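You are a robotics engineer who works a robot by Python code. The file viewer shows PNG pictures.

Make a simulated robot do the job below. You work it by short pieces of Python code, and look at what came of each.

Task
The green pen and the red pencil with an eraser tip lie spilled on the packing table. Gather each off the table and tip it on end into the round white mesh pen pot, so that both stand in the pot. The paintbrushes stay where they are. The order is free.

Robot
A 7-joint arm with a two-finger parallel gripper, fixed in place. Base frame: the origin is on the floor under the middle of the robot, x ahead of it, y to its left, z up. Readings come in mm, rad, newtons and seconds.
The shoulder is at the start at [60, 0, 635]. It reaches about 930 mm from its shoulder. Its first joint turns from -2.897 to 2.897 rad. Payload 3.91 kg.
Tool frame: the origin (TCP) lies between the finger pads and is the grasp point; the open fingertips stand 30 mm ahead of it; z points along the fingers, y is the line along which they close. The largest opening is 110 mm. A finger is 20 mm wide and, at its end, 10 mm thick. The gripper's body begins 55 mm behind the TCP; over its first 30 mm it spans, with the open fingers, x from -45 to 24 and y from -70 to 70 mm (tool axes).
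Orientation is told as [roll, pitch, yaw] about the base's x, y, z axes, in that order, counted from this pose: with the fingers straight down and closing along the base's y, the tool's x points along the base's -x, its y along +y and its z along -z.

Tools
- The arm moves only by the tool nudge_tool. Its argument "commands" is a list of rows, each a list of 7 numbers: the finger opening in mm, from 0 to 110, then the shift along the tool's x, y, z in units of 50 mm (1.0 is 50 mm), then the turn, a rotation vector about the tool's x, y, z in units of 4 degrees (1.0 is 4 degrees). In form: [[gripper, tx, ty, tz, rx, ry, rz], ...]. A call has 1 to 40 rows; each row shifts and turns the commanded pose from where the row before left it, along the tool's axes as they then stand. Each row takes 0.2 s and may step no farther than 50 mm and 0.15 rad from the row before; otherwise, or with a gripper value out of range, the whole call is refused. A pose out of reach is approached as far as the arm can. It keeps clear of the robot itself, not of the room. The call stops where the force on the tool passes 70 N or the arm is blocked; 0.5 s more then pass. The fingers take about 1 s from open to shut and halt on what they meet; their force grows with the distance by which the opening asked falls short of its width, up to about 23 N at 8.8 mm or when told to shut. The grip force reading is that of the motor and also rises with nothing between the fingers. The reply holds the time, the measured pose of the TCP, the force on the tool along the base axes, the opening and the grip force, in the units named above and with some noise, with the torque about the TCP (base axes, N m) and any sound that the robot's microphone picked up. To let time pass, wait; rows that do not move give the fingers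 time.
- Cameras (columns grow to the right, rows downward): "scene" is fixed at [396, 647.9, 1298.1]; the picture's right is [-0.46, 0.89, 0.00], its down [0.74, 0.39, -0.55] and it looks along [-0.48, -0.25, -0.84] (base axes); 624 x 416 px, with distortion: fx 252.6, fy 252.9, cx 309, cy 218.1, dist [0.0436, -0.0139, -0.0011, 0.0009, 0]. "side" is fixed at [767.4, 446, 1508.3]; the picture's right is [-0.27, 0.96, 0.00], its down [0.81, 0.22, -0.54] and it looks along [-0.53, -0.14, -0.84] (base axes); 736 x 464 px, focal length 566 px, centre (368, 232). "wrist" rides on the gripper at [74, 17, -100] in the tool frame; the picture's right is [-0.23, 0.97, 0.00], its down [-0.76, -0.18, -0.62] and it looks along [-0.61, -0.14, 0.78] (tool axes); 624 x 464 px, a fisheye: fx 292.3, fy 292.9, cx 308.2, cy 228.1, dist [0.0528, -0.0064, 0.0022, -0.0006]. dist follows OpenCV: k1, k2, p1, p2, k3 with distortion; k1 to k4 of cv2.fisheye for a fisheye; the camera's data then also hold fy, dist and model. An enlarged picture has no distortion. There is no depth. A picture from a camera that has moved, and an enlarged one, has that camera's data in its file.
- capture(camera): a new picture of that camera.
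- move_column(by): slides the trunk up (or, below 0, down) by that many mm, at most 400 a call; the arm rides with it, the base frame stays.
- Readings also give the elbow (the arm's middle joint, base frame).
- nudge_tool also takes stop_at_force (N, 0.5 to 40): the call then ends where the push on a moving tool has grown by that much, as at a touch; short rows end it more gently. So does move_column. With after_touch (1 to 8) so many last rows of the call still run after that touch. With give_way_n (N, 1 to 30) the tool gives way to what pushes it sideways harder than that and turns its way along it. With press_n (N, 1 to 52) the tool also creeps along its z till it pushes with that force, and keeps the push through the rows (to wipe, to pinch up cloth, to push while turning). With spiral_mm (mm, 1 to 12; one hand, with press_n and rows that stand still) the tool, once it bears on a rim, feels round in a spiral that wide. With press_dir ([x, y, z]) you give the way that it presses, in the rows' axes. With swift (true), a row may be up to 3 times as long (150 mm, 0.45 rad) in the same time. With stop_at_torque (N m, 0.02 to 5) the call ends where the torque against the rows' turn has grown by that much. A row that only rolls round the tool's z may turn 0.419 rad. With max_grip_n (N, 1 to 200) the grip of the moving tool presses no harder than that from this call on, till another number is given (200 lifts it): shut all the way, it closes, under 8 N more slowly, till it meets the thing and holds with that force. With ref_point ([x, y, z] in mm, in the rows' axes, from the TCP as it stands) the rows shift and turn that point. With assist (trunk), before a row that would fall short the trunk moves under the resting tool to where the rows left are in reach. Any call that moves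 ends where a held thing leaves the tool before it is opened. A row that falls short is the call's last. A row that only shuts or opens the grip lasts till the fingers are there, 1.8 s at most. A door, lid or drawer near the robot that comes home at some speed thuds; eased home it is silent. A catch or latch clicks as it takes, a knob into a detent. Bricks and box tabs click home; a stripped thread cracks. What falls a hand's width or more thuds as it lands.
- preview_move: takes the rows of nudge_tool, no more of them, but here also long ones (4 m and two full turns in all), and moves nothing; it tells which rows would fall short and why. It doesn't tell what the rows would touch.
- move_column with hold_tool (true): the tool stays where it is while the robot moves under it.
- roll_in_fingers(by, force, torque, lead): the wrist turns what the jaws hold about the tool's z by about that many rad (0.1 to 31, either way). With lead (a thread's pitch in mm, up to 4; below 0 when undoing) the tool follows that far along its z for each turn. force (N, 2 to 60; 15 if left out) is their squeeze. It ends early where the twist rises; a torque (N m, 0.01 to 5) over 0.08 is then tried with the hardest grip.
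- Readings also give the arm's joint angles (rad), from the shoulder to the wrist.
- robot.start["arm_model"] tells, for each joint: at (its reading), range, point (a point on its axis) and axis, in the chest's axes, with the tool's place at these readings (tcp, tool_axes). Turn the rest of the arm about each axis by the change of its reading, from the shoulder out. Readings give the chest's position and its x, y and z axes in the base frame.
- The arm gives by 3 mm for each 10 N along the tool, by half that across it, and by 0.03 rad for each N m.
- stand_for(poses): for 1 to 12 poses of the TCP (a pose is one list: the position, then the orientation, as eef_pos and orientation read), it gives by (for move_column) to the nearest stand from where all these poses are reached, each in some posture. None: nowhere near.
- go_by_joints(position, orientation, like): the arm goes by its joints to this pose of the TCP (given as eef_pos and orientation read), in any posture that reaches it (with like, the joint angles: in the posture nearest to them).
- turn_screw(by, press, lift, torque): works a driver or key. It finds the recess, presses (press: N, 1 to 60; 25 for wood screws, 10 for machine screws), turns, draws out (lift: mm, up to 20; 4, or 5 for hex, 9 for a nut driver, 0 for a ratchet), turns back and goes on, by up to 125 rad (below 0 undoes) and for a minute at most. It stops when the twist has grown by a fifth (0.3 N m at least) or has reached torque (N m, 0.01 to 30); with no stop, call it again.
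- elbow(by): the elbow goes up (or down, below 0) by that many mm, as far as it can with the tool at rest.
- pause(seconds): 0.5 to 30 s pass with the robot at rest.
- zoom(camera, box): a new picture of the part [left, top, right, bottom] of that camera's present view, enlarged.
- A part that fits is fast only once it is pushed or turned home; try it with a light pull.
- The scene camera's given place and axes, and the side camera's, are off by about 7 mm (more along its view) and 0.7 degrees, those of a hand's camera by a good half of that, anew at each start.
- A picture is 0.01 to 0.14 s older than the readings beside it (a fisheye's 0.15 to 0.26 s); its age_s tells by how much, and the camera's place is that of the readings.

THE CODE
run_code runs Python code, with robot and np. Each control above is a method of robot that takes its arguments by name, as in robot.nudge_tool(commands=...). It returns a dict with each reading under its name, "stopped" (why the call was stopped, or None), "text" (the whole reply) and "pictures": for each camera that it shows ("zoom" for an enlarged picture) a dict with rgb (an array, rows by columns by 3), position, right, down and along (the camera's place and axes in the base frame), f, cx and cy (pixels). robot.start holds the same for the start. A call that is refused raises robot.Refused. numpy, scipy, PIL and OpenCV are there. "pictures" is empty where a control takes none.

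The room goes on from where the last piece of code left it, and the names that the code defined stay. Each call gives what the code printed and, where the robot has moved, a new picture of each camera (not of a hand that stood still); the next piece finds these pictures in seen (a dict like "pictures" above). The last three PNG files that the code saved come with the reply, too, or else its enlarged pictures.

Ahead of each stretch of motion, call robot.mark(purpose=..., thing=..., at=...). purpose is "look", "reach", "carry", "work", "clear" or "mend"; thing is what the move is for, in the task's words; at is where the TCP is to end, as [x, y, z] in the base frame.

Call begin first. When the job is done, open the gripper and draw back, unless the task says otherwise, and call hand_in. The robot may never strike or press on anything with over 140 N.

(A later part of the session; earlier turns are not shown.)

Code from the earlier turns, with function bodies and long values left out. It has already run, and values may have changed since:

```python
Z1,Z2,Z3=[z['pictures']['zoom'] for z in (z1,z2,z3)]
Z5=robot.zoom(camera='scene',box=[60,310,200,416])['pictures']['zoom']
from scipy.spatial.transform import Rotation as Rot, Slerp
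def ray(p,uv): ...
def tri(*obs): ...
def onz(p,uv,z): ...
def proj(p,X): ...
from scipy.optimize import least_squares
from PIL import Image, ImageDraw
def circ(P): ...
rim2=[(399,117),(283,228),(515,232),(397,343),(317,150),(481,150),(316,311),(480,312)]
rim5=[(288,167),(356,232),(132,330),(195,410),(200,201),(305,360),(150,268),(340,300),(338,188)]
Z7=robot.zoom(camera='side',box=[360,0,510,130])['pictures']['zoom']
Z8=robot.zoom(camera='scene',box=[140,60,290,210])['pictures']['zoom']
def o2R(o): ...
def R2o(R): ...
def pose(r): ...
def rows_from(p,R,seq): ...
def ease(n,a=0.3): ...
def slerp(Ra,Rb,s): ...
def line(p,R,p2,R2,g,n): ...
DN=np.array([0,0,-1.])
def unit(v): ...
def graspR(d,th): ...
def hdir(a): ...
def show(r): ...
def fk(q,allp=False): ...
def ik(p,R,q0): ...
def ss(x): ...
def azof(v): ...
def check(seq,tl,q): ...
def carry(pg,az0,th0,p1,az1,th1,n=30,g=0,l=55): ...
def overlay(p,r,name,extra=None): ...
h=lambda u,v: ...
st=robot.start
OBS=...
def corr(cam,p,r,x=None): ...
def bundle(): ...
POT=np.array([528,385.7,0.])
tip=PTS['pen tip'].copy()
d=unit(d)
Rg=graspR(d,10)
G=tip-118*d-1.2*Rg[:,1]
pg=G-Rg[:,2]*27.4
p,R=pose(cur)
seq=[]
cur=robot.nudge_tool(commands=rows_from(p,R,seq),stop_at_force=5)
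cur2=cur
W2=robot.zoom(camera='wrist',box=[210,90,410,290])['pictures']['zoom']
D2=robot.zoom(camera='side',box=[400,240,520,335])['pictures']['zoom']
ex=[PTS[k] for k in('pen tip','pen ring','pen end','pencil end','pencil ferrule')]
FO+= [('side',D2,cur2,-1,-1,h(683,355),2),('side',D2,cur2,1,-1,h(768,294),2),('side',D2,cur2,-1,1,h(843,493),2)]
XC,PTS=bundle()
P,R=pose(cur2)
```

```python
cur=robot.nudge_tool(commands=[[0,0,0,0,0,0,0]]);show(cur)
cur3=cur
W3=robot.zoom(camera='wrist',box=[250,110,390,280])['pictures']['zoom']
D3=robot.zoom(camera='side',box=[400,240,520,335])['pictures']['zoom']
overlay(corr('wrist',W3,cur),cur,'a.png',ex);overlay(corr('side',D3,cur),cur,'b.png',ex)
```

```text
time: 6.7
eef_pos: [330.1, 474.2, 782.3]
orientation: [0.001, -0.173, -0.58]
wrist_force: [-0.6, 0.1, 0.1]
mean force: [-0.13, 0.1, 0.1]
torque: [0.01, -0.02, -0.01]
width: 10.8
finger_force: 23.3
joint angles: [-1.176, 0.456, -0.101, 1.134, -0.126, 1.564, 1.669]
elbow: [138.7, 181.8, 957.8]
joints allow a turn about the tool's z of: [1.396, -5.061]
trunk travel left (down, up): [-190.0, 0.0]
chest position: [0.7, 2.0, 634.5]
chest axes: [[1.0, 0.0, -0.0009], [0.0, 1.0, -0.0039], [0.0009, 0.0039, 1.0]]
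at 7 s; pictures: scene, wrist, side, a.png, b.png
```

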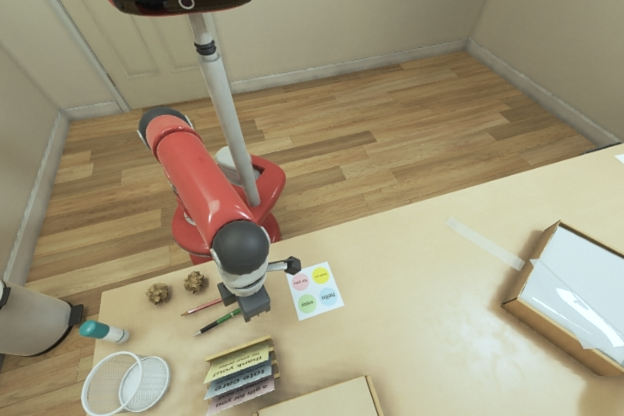

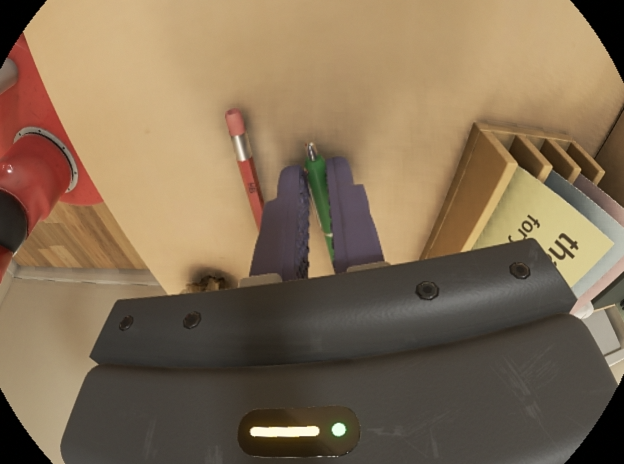

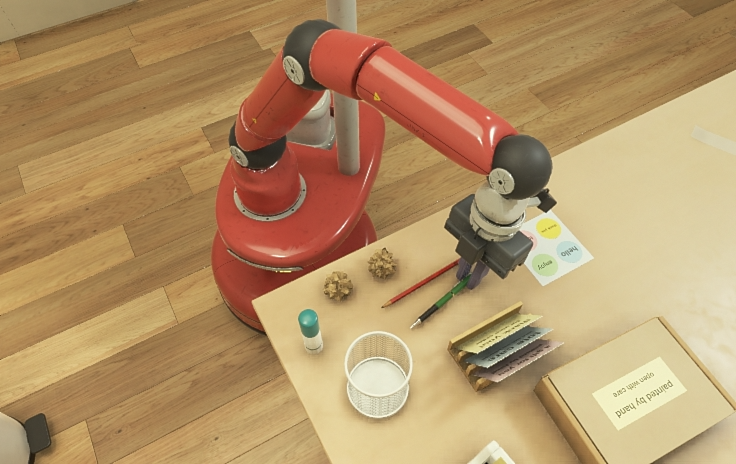

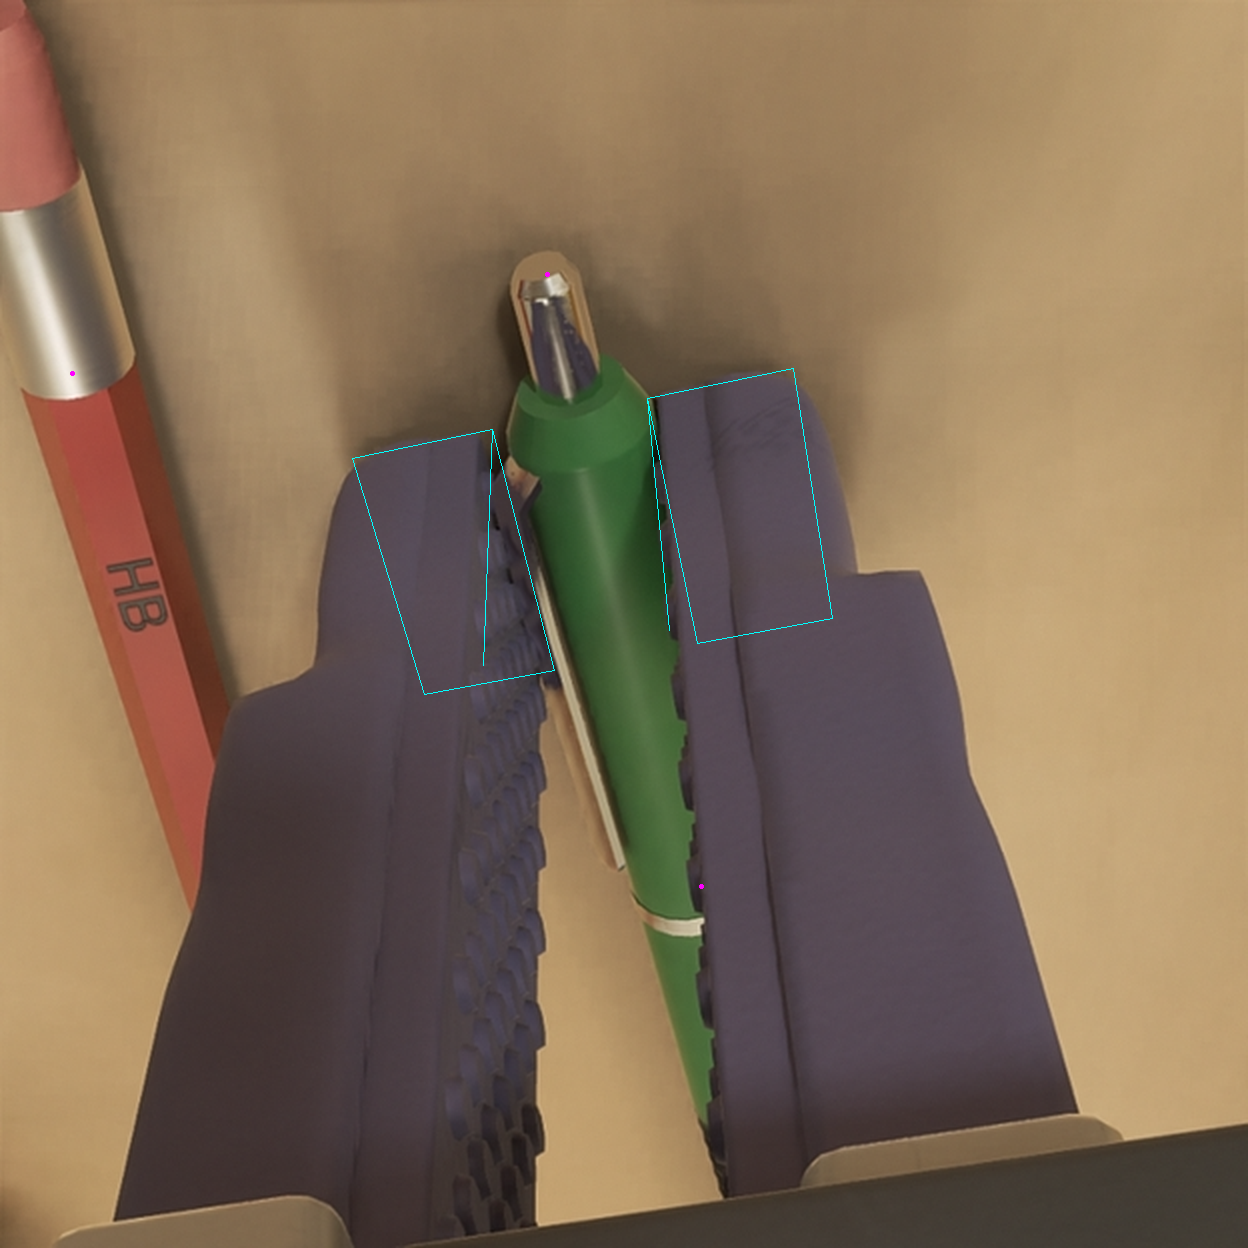

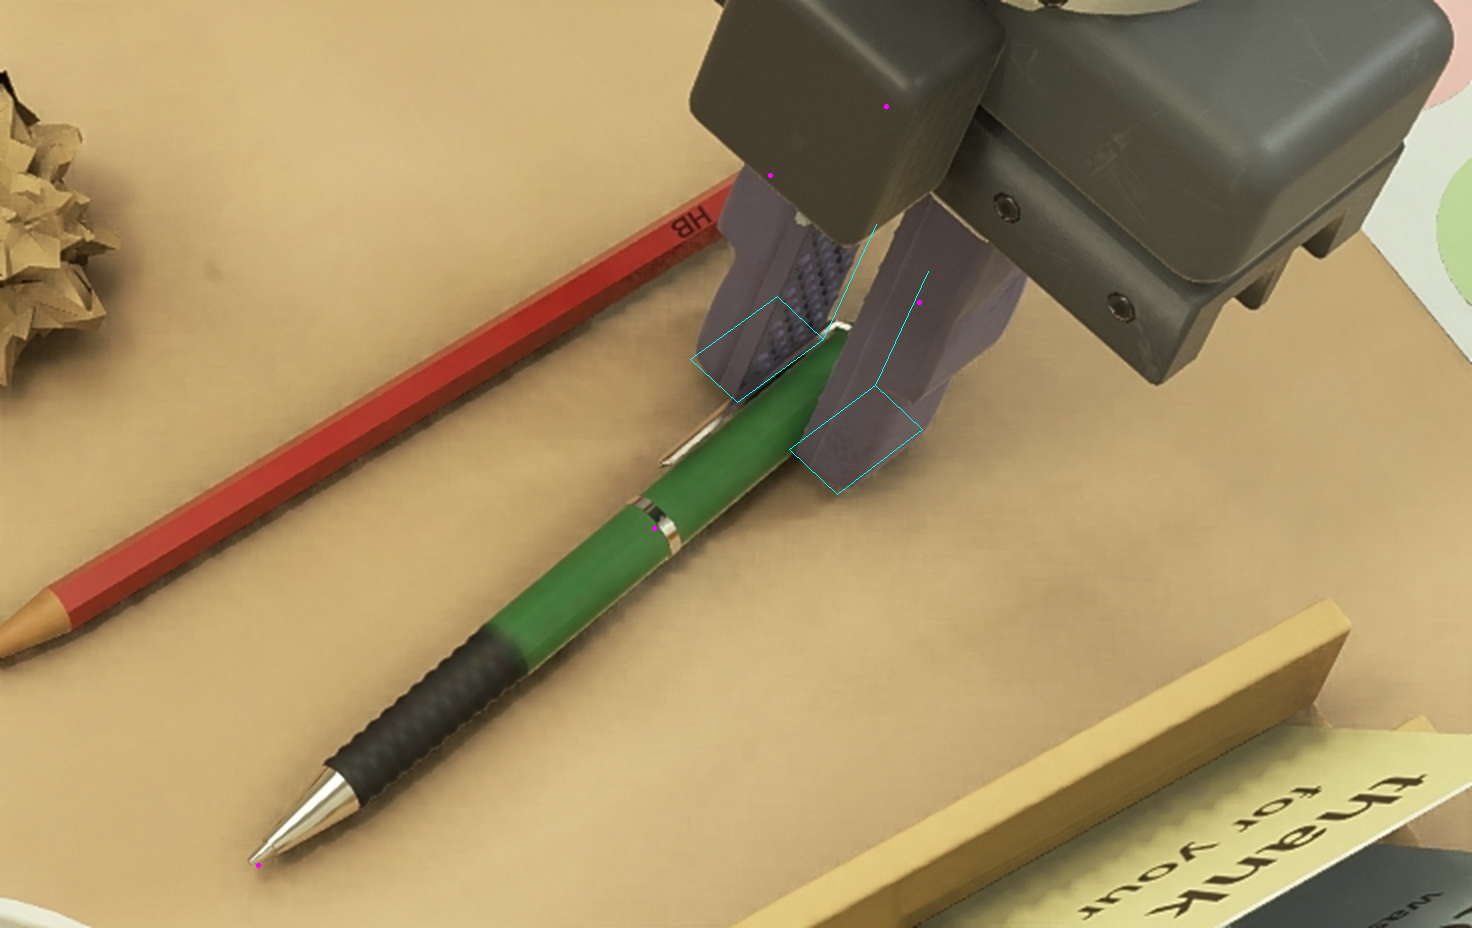

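```python
P,R=pose(cur3)
tl=R.T@(onz(corr('side',D3,cur3),h(251,861),755.4)-P);el=R.T@(PTS['pen end']-P);print(tl,el)
def placeR(ax,lean,laz,haz):
    u=hdir(laz)*np.sin(np.radians(lean))-DN*np.cos(np.radians(lean))
    b=np.array([0,0,-1.]);b=unit(b-ax*(b@ax));w=hdir(haz);w=unit(w-u*(w@u))
    return np.stack([u,w,np.cross(u,w)],1)@np.stack([ax,b,np.cross(ax,b)],1).T
def carry2(p,R,p1,R1,n=30,g=0,l=55):
    e0=R2o(R);e1=R2o(R1);out=[]
    for t in np.linspace(0,1,n+1)[1:]:
        sy=ss((t-0.08)/0.62);sp=ss((t-0.28)/0.72);sx=ss((t-0.32)/0.68)
        q=p+(p1-p)*sx;q[2]=p[2]+l*ss(t/0.28)+(p1[2]-p[2]-l)*ss((t-0.24)/0.68)
        out.append((g,q,o2R(e0+(e1-e0)*[sp,sp,sy])))
    return out
def boxpts(a,b,s=4):
    return np.stack(np.meshgrid(*[np.linspace(a[i],b[i],int(abs(b[i]-a[i])/s)+2) for i in range(3)]),-1).reshape(-1,3)
def handpts(w):
    f=np.r_[boxpts([-10,w/2,5],[10,w/2+10,30],2),boxpts([-10,w/2,-55],[10,w/2+15,5],3)]
    return np.r_[f,f*[1,-1,1],boxpts([-28,-70,-115],[28,70,-55]),boxpts([-55,-22,-115],[-24,22,-55])]
def clear(p,R,w):
    H=p+handpts(w)@R.T
    r=np.linalg.norm((H-POT)[:,:2],axis=1);a=np.hypot(r-39.6,np.maximum(H[:,2]-845,0)).min()-2
    r=np.linalg.norm((H-[494,285,0])[:,:2],axis=1);b=np.hypot(np.maximum(r-13,0),np.maximum(H[:,2]-848,0)).min()
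    return round(a,1),round(b,1)
ax=unit(el-tl)
for laz,haz in((70,-120),(62,-122),(40,-130)):
    Rr=placeR(ax,22,laz,haz);T=POT+[0,0,755.5]-7*hdir(laz);pr=T-Rr@tl
    c=carry2(P,R,pr+[0,0,112],Rr)
    rows=rows_from(P,R,c+[(0,pr,Rr)]);a=np.array(rows)[:-1]
    print(laz,haz,pr,R2o(Rr),clear(pr,Rr,28),np.linalg.norm(a[:,4:],axis=1).max()*np.radians(4),robot.preview_move(commands=rows)['text'])
```

```text
[-116.793    0.924   47.718] [22.722  1.422 23.857]
70 -120 [526.907 401.486 879.664] [ 0.14   1.019 -1.973] (np.float64(7.5), np.float64(28.3)) 0.12358059730971743 every row is in reach
62 -122 [531.552 399.608 879.871] [ 0.059  1.018 -2.077] (np.float64(8.1), np.float64(27.8)) 0.13048396111705118 every row is in reach
40 -130 [541.159 391.792 879.851] [-0.128  1.02  -2.377] (np.float64(7.6), np.float64(23.9)) 0.1528137211811174 every row is in reach
at 7 s; pictures: scene, wrist, side
```

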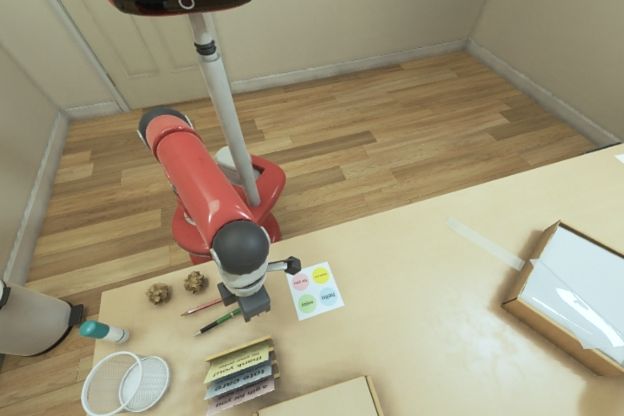

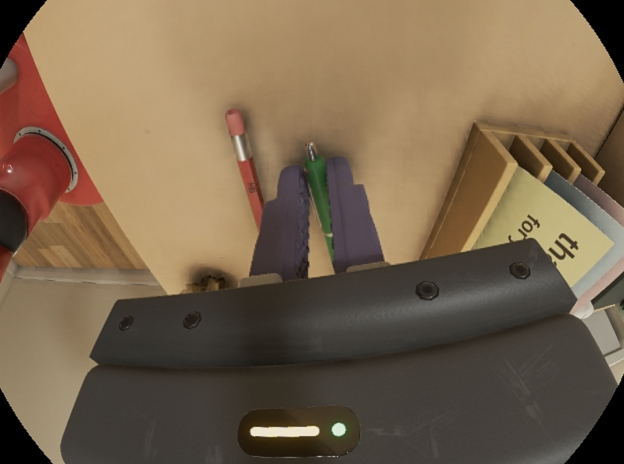

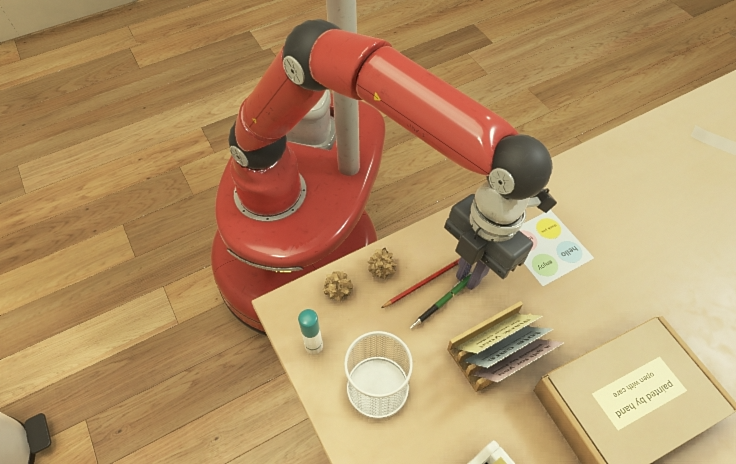

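```python
laz,haz=76,-120
Rr=placeR(ax,22,laz,haz);T=POT+[0,0,755.5]-7*hdir(laz);pr=T-Rr@tl
c=carry2(P,R,pr+[0,0,112],Rr)
rows=rows_from(P,R,c)
tp=np.array([p+Q@tl for g,p,Q in c]);rr=np.linalg.norm((tp-POT)[:,:2],axis=1)
m=np.hypot(np.maximum(rr-42,0),np.maximum(tp[:,2]-847,0)).min();print('tip clearance',m,clear(pr,Rr,28))
pv=robot.preview_move(commands=rows)['text'];print(pv)
if m>15 and 'every row' in pv:
    robot.mark(purpose='carry',thing='green pen',at=[float(v) for v in pr])
    cur=robot.nudge_tool(commands=rows);show(cur);print(c[-1][1],R2o(Rr))
```

```text
tip clearance 18.51105624714205 (np.float64(7.0), np.float64(28.3))
every row is in reach
time: 12.2
eef_pos: [503.5, 409.8, 988.3]
orientation: [0.198, 0.914, -1.904]
wrist_force: [0.2, 0.3, 0.4]
torque: [-0.03, -0.07, 0.0]
width: 0.4
finger_force: 18.6
joint angles: [-0.864, 0.222, -0.281, 1.115, 0.442, 0.955, 2.527]
elbow: [143.5, 82.1, 991.1]
joints allow a turn about the tool's z of: [0.524, -5.76]
trunk travel left (down, up): [-190.0, 0.0]
chest position: [1.6, 2.4, 634.9]
chest axes: [[1.0, 0.0, -0.0015], [0.0, 1.0, -0.0025], [0.0015, 0.0025, 1.0]]
stopped in row 27: the held thing left the tool; the commanded pose is now the measured one
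[522.614 402.792 991.332] [ 0.22   1.022 -1.904]
at 12 s; pictures: scene, wrist, side
```

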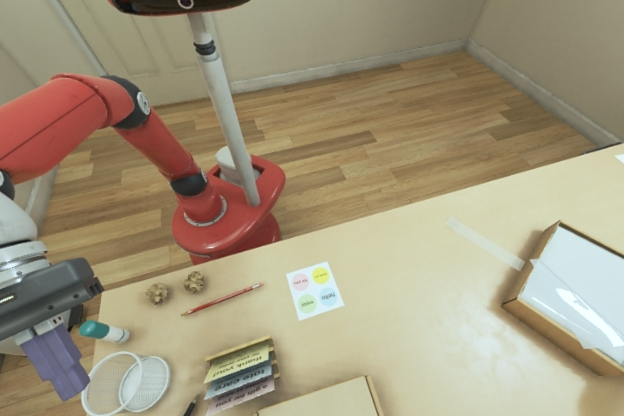

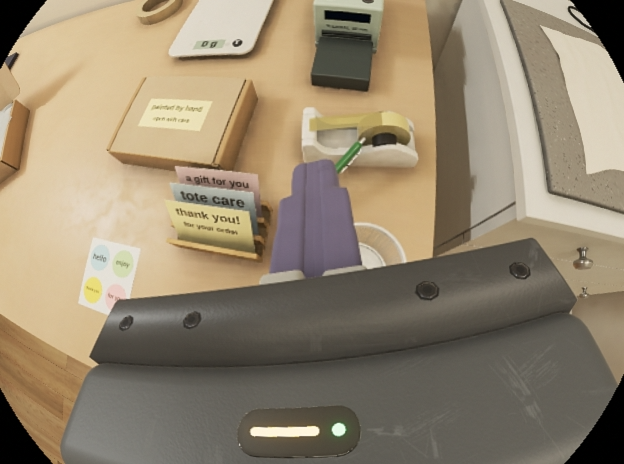

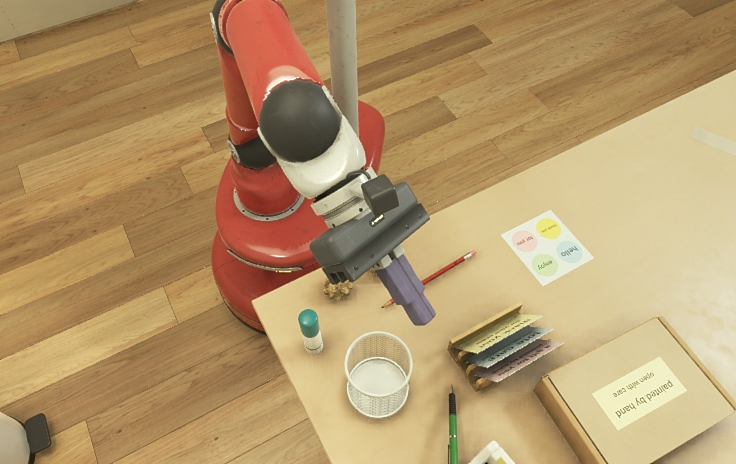

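```python
from PIL import Image
cur=robot.pause(seconds=0.5);show(cur);cur4=cur
C4={k:robot.capture(camera=k)['pictures'][k] for k in('scene','side','wrist')}
W4=robot.zoom(camera='wrist',box=[240,80,450,290])['pictures']['zoom']
D4=robot.zoom(camera='side',box=[340,320,560,464])['pictures']['zoom']
E4=robot.zoom(camera='scene',box=[110,320,260,416])['pictures']['zoom']
```

```text
time: 12.9
eef_pos: [503.6, 409.9, 988.2]
orientation: [0.198, 0.915, -1.903]
wrist_force: [-0.2, 0.6, 0.4]
mean force: [-0.01, 0.1, 0.28]
torque: [0.02, 0.03, -0.02]
width: 0.4
finger_force: 18.1
joint angles: [-0.864, 0.22, -0.281, 1.117, 0.443, 0.951, 2.525]
elbow: [144.4, 80.0, 992.4]
trunk travel left (down, up): [-190.0, 0.0]
chest position: [1.5, 2.5, 634.9]
chest axes: [[1.0, 0.0, -0.0014], [0.0, 1.0, -0.0027], [0.0014, 0.0027, 1.0]]
at 13 s; pictures: scene, wrist, side, 057_zoom.png, 058_zoom.png, 059_zoom.png
```

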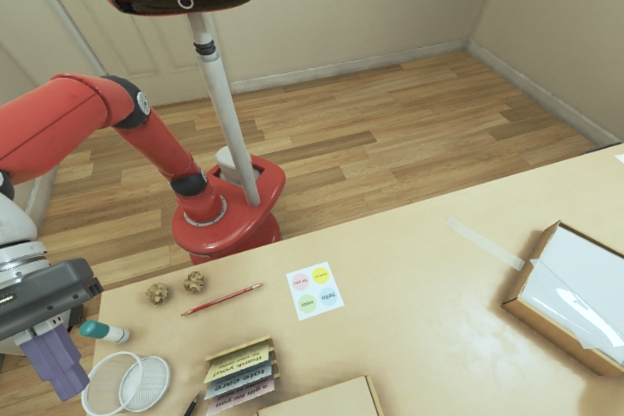

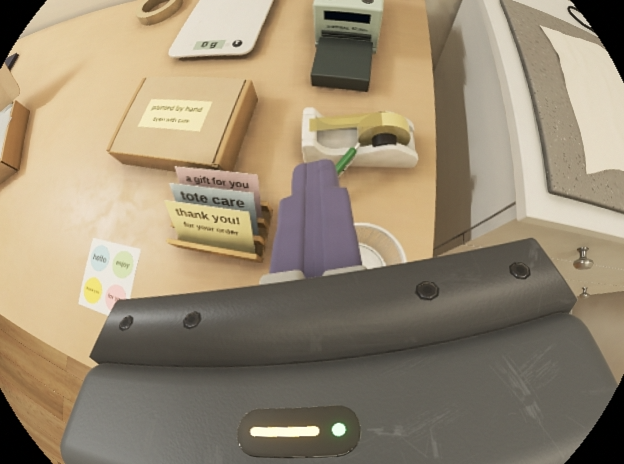

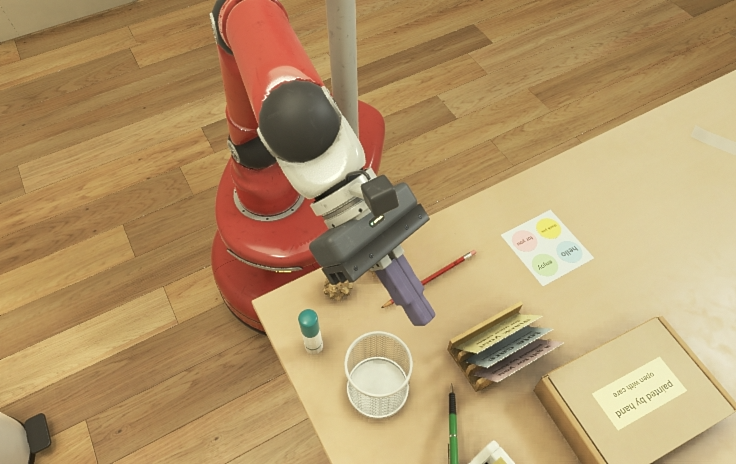

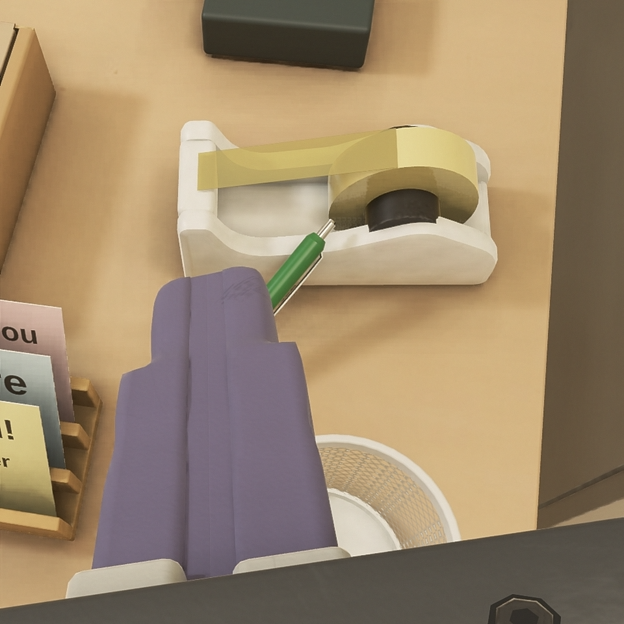

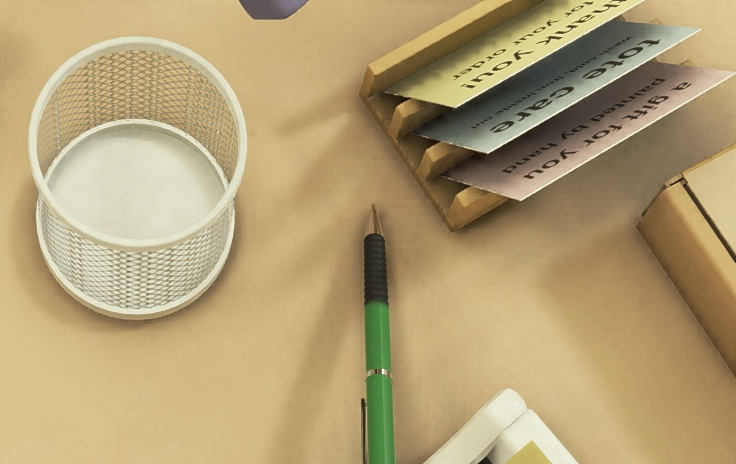

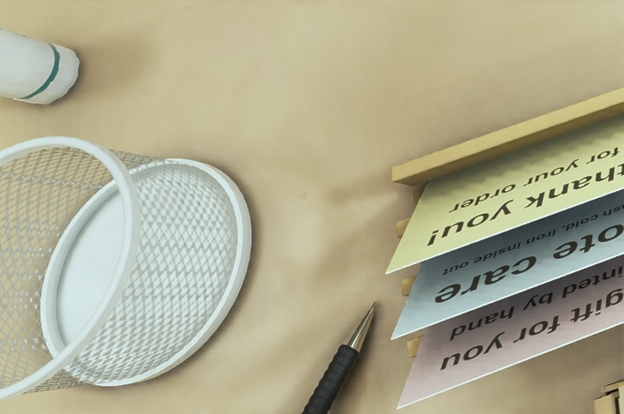

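```python
w4,d4,e4=corr('wrist',W4,cur4),corr('side',D4,cur4),corr('scene',E4,cur4)
A,e=tri((d4,(373,204)),(e4,(375,302)));print('tip',A,e)
B,e=tri((d4,(374,237)),(e4,(349,349)));print('cone',B,e,np.linalg.norm(B-A))
o,dd=ray(w4,(332,221))
for s in np.arange(200,420,10):
    X=o+dd*s;print(s,X.round(1),round(np.linalg.norm(X-A),1),proj(d4,X)[0].round(0),proj(d4,A+(X-A)*82.4/141.3)[0].round(0))
print('disp corner',tri((d4,(508,392)),(w4,(180,222))))
print('disp base',onz(w4,(186,280),750),onz(w4,(488,285),750))
W4b=robot.zoom(camera='wrist',box=[310,120,390,200])['pictures']['zoom']
D4b=robot.zoom(camera='side',box=[410,375,530,464])['pictures']['zoom']
```

```text
tip [494.435 479.499 750.684] [0.2, 0.2]
cone [510.648 482.505 757.866] [0.1, 0.1] 17.98517842836834
200 [566.6 447.  934.7] 200.3 [296. 204.] [333. 204.]
210 [570.6 450.4 926.2] 193.5 [302. 227.] [336. 216.]
220 [574.6 453.9 917.7] 187.0 [307. 250.] [339. 228.]
230 [578.6 457.3 909.2] 180.9 [313. 273.] [341. 240.]
240 [582.6 460.8 900.7] 175.1 [318. 295.] [344. 251.]
250 [586.6 464.3 892.2] 169.6 [323. 317.] [347. 263.]
260 [590.6 467.7 883.8] 164.6 [328. 339.] [349. 275.]
270 [594.6 471.2 875.3] 160.1 [334. 360.] [352. 286.]
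280 [598.6 474.6 866.8] 156.1 [339. 381.] [355. 298.]
290 [602.6 478.1 858.3] 152.6 [344. 402.] [357. 309.]
300 [606.6 481.5 849.8] 149.7 [349. 422.] [360. 320.]
310 [610.6 485.  841.3] 147.5 [353. 443.] [362. 331.]
320 [614.6 488.5 832.8] 145.9 [358. 462.] [365. 342.]
330 [618.6 491.9 824.3] 144.9 [363. 482.] [367. 353.]
340 [622.6 495.4 815.8] 144.7 [368. 501.] [370. 364.]
350 [626.6 498.8 807.4] 145.1 [372. 520.] [372. 375.]
360 [630.6 502.3 798.9] 146.2 [377. 539.] [375. 386.]
370 [634.6 505.8 790.4] 148.0 [381. 558.] [377. 396.]
380 [638.6 509.2 781.9] 150.5 [386. 576.] [380. 407.]
390 [642.6 512.7 773.4] 153.5 [390. 594.] [382. 418.]
400 [646.6 516.1 764.9] 157.2 [394. 612.] [384. 428.]
410 [650.6 519.6 756.4] 161.3 [398. 629.] [387. 438.]
disp corner (array([572.047, 536.82 , 812.59 ]), [0.7, 0.7])
disp base [573.77  541.038 750.   ] [692.44  446.709 750.   ]
at 13 s; pictures: 061_zoom.png, 062_zoom.png
```

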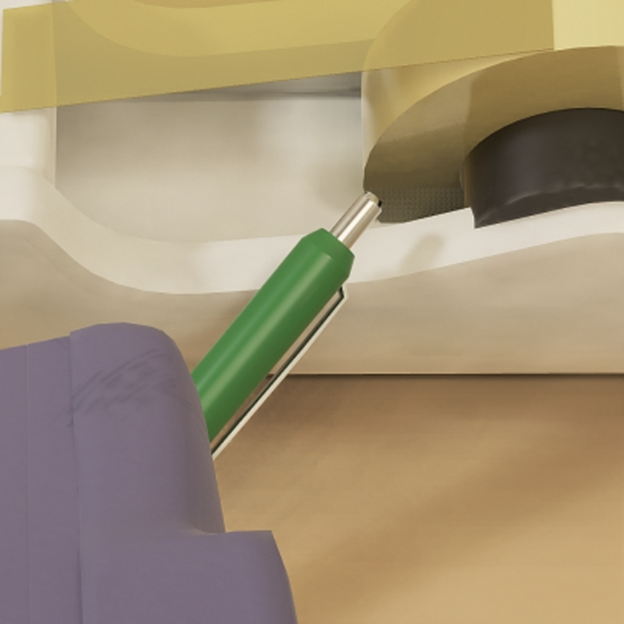

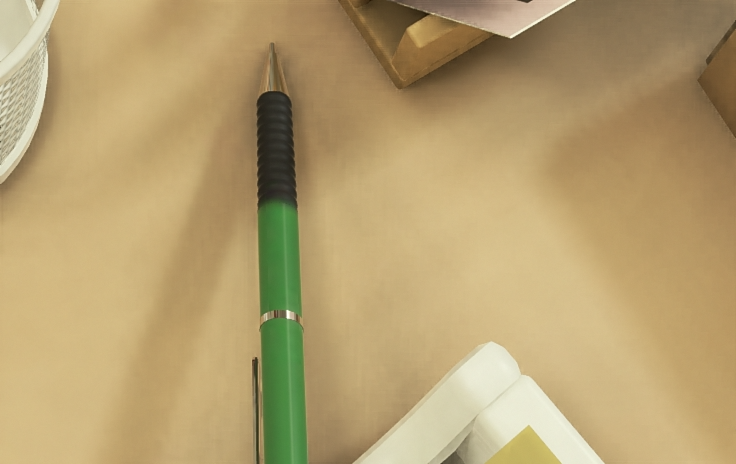

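```python
W4c=robot.zoom(camera='wrist',box=[150,140,290,280])['pictures']['zoom']
D4c=robot.zoom(camera='side',box=[435,295,585,400])['pictures']['zoom']
E4c=robot.zoom(camera='scene',box=[175,330,300,416])['pictures']['zoom']
```

```text
at 13 s; pictures: 063_zoom.png, 064_zoom.png, 065_zoom.png
```

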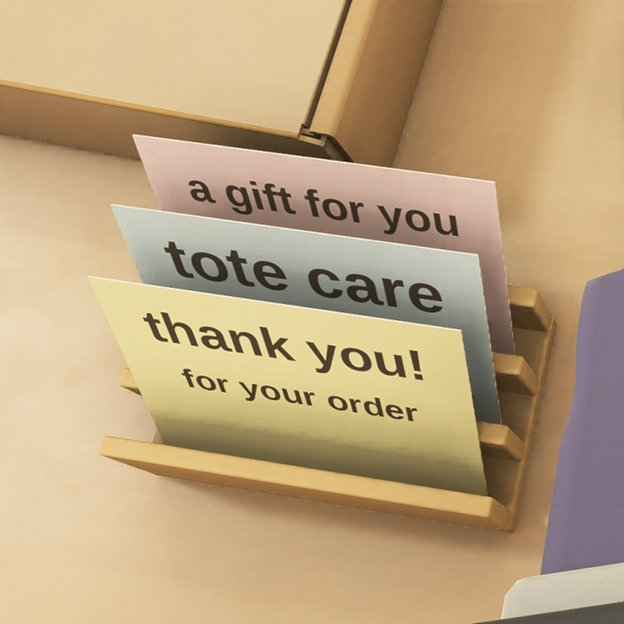

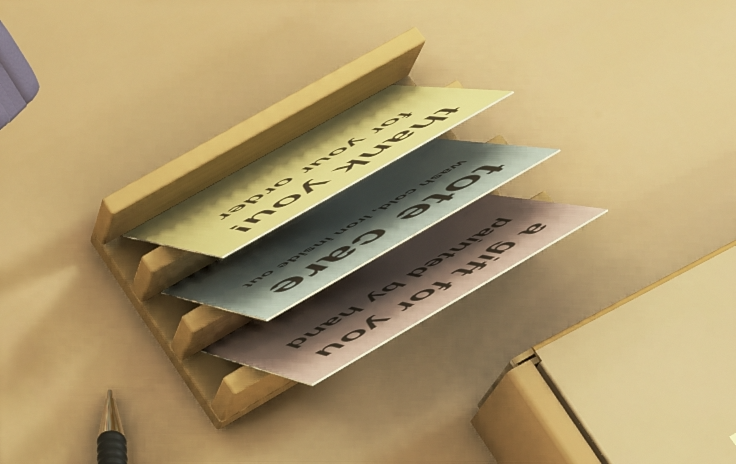

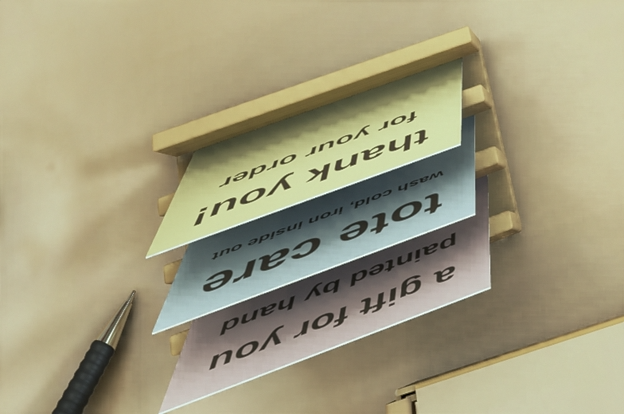

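```python
cw=[(89,277),(461,330),(111,205),(478,254),(133,135),(495,182)]
cd=[(514,92),(222,259),(561,150),(267,321),(608,210),(313,385)]
ce=[(461,145),(146,258),(475,215),(152,334),(491,288),(159,413)]
for i in range(6): OBS['card%d'%i]=[('wrist',W4c,cur4,cw[i],1.5),('side',D4c,cur4,cd[i],1.5),('scene',E4c,cur4,ce[i],1.5)]
OBS['tip2']=[('side',D4b,cur4,(272,42),2),('scene',E4c,cur4,(134,291),1.5)]
OBS['cone2']=[('side',D4b,cur4,(274,98),2),('scene',E4c,cur4,(103,346),1.5)]
XC,PTS=bundle()
w4,d4,e4,w4b,d4b,e4c=corr('wrist',W4,cur4),corr('side',D4,cur4),corr('scene',E4,cur4),corr('wrist',W4b,cur4),corr('side',D4b,cur4),corr('scene',E4c,cur4)
L=np.linalg.norm(PTS['pen tip']-PTS['pen end']);Lr=np.linalg.norm(PTS['pen tip']-PTS['pen ring'])
Lc=np.linalg.norm(PTS['pen tip']-onz(corr('side',D2,cur2),h(348,791),755.4));print(L,Lr,Lc)
def udir(a,e): return hdir(a)*np.cos(np.radians(e))-DN*np.sin(np.radians(e))
def f(x):
    A=x[:3];u=udir(x[3],x[4])
    return np.r_[(proj(d4b,A)[0]-(272,42))/4,(proj(d4b,A+Lc*u)[0]-(274,98))/4,(proj(d4b,A+Lr*u)[0]-(282,323))/4,
      (proj(e4c,A)[0]-(134,291))/2,(proj(e4c,A+Lc*u)[0]-(103,346))/2,(proj(w4b,A+L*u)[0]-(375,199))/6]
s=least_squares(f,[494,479,751,10,24]);print(s.x,s.fun)
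A=s.x[:3];u=udir(*s.x[3:]);print('end',A+L*u)
print('disp corner',tri((d4,(508,392)),(w4,(180,222))))
print('disp base',onz(w4,(186,280),750),onz(w4,(330,285),750),onz(w4,(488,285),750))
for z in (840,845,850):
    print(z,circ([onz(corr('side',Z2,st),q,z) for q in rim2])[:2],circ([onz(corr('scene',Z5,st),q,z) for q in rim5])[:2])
```

```text
rms 0.8505459363158588 4.186256289473292
[[  1.755  -5.407  -7.568  -6.18    9.527   3.862]
 [  6.982   1.579  10.984   0.673   2.862 -11.159]
 [ -0.967  -4.004  -0.892   8.114   2.176 -10.102]] [ 0.978  9.744 29.941]
pencil tip [413.7 358.7 754.4] [0.5 0.5 1. ]
pencil end [280.9 473.9 753.4] [0.4 0.4 0.9]
pencil ferrule [298.8 458.3 753.9] [0.4 0.4 0.8]
pen tip [435.1 407.7 755.4] [0.5 0.4 0.9]
pen ring [365.6 452.8 755.5] [0.4 0.4 0.8]
pen end [315.6 485.1 754.2] [0.4 0.4 0.9]
sheet0 [166.8 578.8 749.5] [1.  1.4 2.5]
sheet1 [241.  653.5 749.5] [1.  1.1 1.8]
sheet2 [312.  581.7 750.4] [1.  1.2 1.9]
sheet3 [237.7 507.7 750.4] [0.9 0.9 1.9]
card0 [400.9 573.1 822.1] [0.7 0.6 1.4]
card1 [475.7 498.4 822.5] [0.5 0.5 1.4]
card2 [416.1 588.2 822.6] [0.7 0.6 1.4]
card3 [490.8 513.5 823.2] [0.5 0.6 1.4]
card4 [431.3 603.2 822.6] [0.7 0.7 1.4]
card5 [505.7 528.6 823.3] [0.6 0.7 1.4]
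tip2 [495.9 478.7 751.8] [0.6 0.6 1.6]
cone2 [512.6 481.6 758.9] [0.6 0.6 1.6]
142.39880118698002 82.78833586625113 18.263432183057546
[495.908 478.93  752.573   9.623  20.328] [ 0.441  0.003  0.298  0.39  -0.321 -0.163 -0.298 -0.017 -0.19  -0.001
 -0.472  0.268]
end [627.559 501.252 802.042]
disp corner (array([572.237, 537.35 , 809.639]), [1.1, 1.1])
disp base [571.923 541.521 750.   ] [628.889 494.848 750.   ] [691.527 447.426 750.   ]
840 (array([527.976, 384.073]), np.float64(39.829331300891475)) (array([531.639, 380.087]), np.float64(40.48262785231809))
845 (array([529.801, 384.5  ]), np.float64(39.527928089251866)) (array([530.267, 382.958]), np.float64(40.05112038743663))
850 (array([531.626, 384.928]), np.float64(39.22652487761973)) (array([528.896, 385.83 ]), np.float64(39.6196129225595))
at 13 s; pictures: none, as the robot has not moved
```

```python
POT=np.array([529.3,384.7,0.])
A=np.array([495.5,479.1,751.6]);u=udir(9.7,21.5)
de=unit([691.5-572,447.4-541.5,0]);dn=np.array([-de[1],de[0],0]);D0=np.array([570,542,750.])
def dbox(H,o,a,b,la,lb,lz):
    Q=np.stack([(H-o)@a,(H-o)@b,H[:,2]-o[2]],1);e=np.maximum(np.maximum(-Q,Q-[la,lb,lz]),0);return np.linalg.norm(e,axis=1).min()
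def hand2(w): return np.r_[handpts(w),boxpts([62,-3,-135],[108,42,-85],6),boxpts([-45,-45,-200],[45,45,-115],10)]
def clear2(p,R,w):
    H=p+hand2(w)@R.T
    r=np.linalg.norm((H-POT)[:,:2],axis=1);pot=np.hypot(r-39.6,np.maximum(H[:,2]-845,0)).min()-2
    r=np.linalg.norm((H-[495,285,0])[:,:2],axis=1);gl=np.hypot(np.maximum(r-13,0),np.maximum(H[:,2]-848,0)).min()
    disp=min(dbox(H,D0,de,dn,155,65,55),dbox(H,D0,de,dn,30,65,65),dbox(H,D0+de*72,de,dn,83,65,90))
    cards=dbox(H,np.array([452,466,750.]),hdir(135),hdir(45),118,84,74)
    ball=min(np.linalg.norm(H-b,axis=1).min()-24 for b in ([350,347,770],[399,297,770]))
    return dict(pot=round(pot),glue=round(gl),disp=round(disp),cards=round(cards),ball=round(ball),table=round(H[:,2].min()-750.3,1))
def regrasp(s,zt,th,psi):
    x=-u;z=unit(DN-u*(DN@u));R=np.stack([x,np.cross(z,x),z],1)
    R=Rot.from_rotvec(u*np.radians(psi)).as_matrix()@R@Rot.from_rotvec([0,np.radians(th),0]).as_matrix()
    return A+s*u-R[:,2]*zt,R
qs=np.array([-0.8,0.7,0,0.6,0,1.2,0.6])
for s_ in (95,102):
  for th in (-10,0,10):
    for psi in (15,25,35):
        p,R=regrasp(s_,20,th,psi);q,e=ik(p,R,qs)
        print(s_,th,psi,p.round(0),R[:,2].round(2),q.round(2),round(e,1),fk(q,True)[2][3].round(0),clear2(p,R,26))
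```

```text
95 -10 15 [573. 487. 803.] [ 0.46  0.34 -0.82] [-0.81  0.62 -0.05  0.91 -0.07  1.01  0.6 ] 0.0 [233. 178. 918.] {'pot': -2, 'glue': 86, 'disp': 5, 'cards': 3, 'ball': 114, 'table': np.float64(17.2)}
95 -10 25 [574. 484. 802.] [ 0.41  0.49 -0.77] [-0.7   0.55  0.05  1.06  0.08  0.84  0.48] 0.0 [234. 149. 934.] {'pot': -2, 'glue': 72, 'disp': 6, 'cards': 9, 'ball': 102, 'table': np.float64(14.3)}
95 -10 35 [576. 481. 800.] [ 0.36  0.63 -0.69] [-0.56  0.52  0.19  1.17  0.27  0.71  0.31] 0.0 [242. 122. 942.] {'pot': -2, 'glue': 44, 'disp': 8, 'cards': 15, 'ball': 92, 'table': np.float64(12.0)}
95 0 15 [577. 488. 804.] [ 0.31  0.31 -0.9 ] [-0.75  0.79  0.01  0.55  0.01  1.35  0.53] 0.0 [275. 199. 872.] {'pot': -2, 'glue': 97, 'disp': 5, 'cards': 23, 'ball': 132, 'table': np.float64(17.9)}
95 0 25 [578. 485. 803.] [ 0.26  0.47 -0.84] [-0.65  0.68  0.1   0.79  0.14  1.14  0.44] 0.0 [269. 165. 902.] {'pot': -2, 'glue': 82, 'disp': 6, 'cards': 27, 'ball': 123, 'table': np.float64(15.0)}
95 0 35 [579. 482. 802.] [ 0.2   0.62 -0.76] [-0.54  0.63  0.2   0.94  0.3   1.    0.29] 0.0 [272. 136. 916.] {'pot': -2, 'glue': 60, 'disp': 8, 'cards': 33, 'ball': 112, 'table': np.float64(12.6)}
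95 10 15 [580. 488. 805.] [ 0.14  0.28 -0.95] [-0.71  0.96  0.06  0.21  0.06  1.64  0.52] 19.1 [307. 217. 820.] {'pot': -2, 'glue': 112, 'disp': 6, 'cards': 46, 'ball': 150, 'table': np.float64(19.0)}
95 10 25 [581. 485. 804.] [ 0.09  0.44 -0.89] [-0.65  0.96  0.15  0.22  0.16  1.58  0.45] 4.0 [319. 204. 818.] {'pot': -2, 'glue': 99, 'disp': 7, 'cards': 49, 'ball': 142, 'table': np.float64(16.0)}
95 10 35 [582. 482. 803.] [ 0.04  0.58 -0.81] [-0.54  0.81  0.23  0.57  0.28  1.35  0.32] 0.0 [311. 162. 865.] {'pot': -2, 'glue': 83, 'disp': 8, 'cards': 55, 'ball': 128, 'table': np.float64(13.4)}
102 -10 15 [580. 488. 805.] [ 0.46  0.34 -0.82] [-0.8   0.64 -0.04  0.86 -0.06  1.04  0.59] 0.0 [239. 182. 912.] {'pot': -2, 'glue': 89, 'disp': 0, 'cards': 3, 'ball': 119, 'table': np.float64(19.8)}
102 -10 25 [581. 485. 804.] [ 0.41  0.49 -0.77] [-0.69  0.57  0.05  1.02  0.09  0.87  0.48] 0.0 [240. 152. 929.] {'pot': -2, 'glue': 75, 'disp': 1, 'cards': 7, 'ball': 108, 'table': np.float64(16.9)}
102 -10 35 [582. 482. 803.] [ 0.36  0.63 -0.69] [-0.56  0.54  0.19  1.14  0.27  0.73  0.31] 0.0 [247. 124. 938.] {'pot': -2, 'glue': 46, 'disp': 3, 'cards': 14, 'ball': 99, 'table': np.float64(14.6)}
102 0 15 [583. 489. 807.] [ 0.31  0.31 -0.9 ] [-0.74  0.84  0.01  0.44  0.01  1.41  0.53] 0.0 [285. 207. 856.] {'pot': -2, 'glue': 101, 'disp': 1, 'cards': 25, 'ball': 138, 'table': np.float64(20.5)}
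102 0 25 [584. 486. 806.] [ 0.26  0.47 -0.84] [-0.65  0.71  0.1   0.72  0.14  1.18  0.44] 0.0 [276. 169. 894.] {'pot': -2, 'glue': 87, 'disp': 2, 'cards': 28, 'ball': 130, 'table': np.float64(17.5)}
102 0 35 [585. 483. 804.] [ 0.2   0.62 -0.76] [-0.54  0.65  0.2   0.89  0.29  1.03  0.3 ] 0.0 [278. 139. 909.] {'pot': -2, 'glue': 65, 'disp': 3, 'cards': 34, 'ball': 117, 'table': np.float64(15.1)}
102 10 15 [586. 489. 808.] [ 0.14  0.28 -0.95] [-0.71  0.96  0.06  0.21  0.07  1.63  0.51] 24.2 [309. 216. 819.] {'pot': 1, 'glue': 116, 'disp': 1, 'cards': 49, 'ball': 157, 'table': np.float64(21.6)}
102 10 25 [587. 486. 807.] [ 0.09  0.44 -0.89] [-0.65  0.96  0.15  0.21  0.15  1.58  0.45] 9.2 [320. 203. 817.] {'pot': 2, 'glue': 104, 'disp': 2, 'cards': 53, 'ball': 148, 'table': np.float64(18.6)}
102 10 35 [588. 484. 805.] [ 0.04  0.58 -0.81] [-0.55  0.87  0.23  0.45  0.27  1.41  0.34] 0.0 [320. 171. 848.] {'pot': 4, 'glue': 88, 'disp': 3, 'cards': 58, 'ball': 134, 'table': np.float64(16.0)}
at 13 s; pictures: none, as the robot has not moved
```

```python
D4d=robot.zoom(camera='side',box=[270,150,470,335])['pictures']['zoom']
BOX=[([-16,-58,-76],[16,58,-55]),([-25,-59,-116],[25,59,-76]),([-47,-18,-108],[-22,18,-66]),([68,-2,-132],[106,40,-86])]
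def ov2(p,r,name):
    im=Image.fromarray(p['rgb'].astype('uint8')).resize((p['rgb'].shape[1]*2,p['rgb'].shape[0]*2),Image.LANCZOS);dr=ImageDraw.Draw(im)
    P,R=pose(r)
    for (a,b),col in zip(BOX,[(0,255,255),(255,255,0),(255,0,255),(0,255,0)]):
        C=np.array([[ (a,b)[i][0],(a,b)[j][1],(a,b)[k][2]] for i in(0,1) for j in(0,1) for k in(0,1)])
        uv=proj(p,P+C@R.T)*2
        for i in range(8):
            for m in(1,2,4):
                if not i&m: dr.line([tuple(uv[i]),tuple(uv[i|m])],fill=col)
    im.save(name)
ov2(corr('side',D4d,cur4),cur4,'a.png');ov2(corr('side',Z7,st),st,'b.png');ov2(corr('scene',Z8,st),st,'c.png')
```

```text
at 13 s; pictures: a.png, b.png, c.png
```

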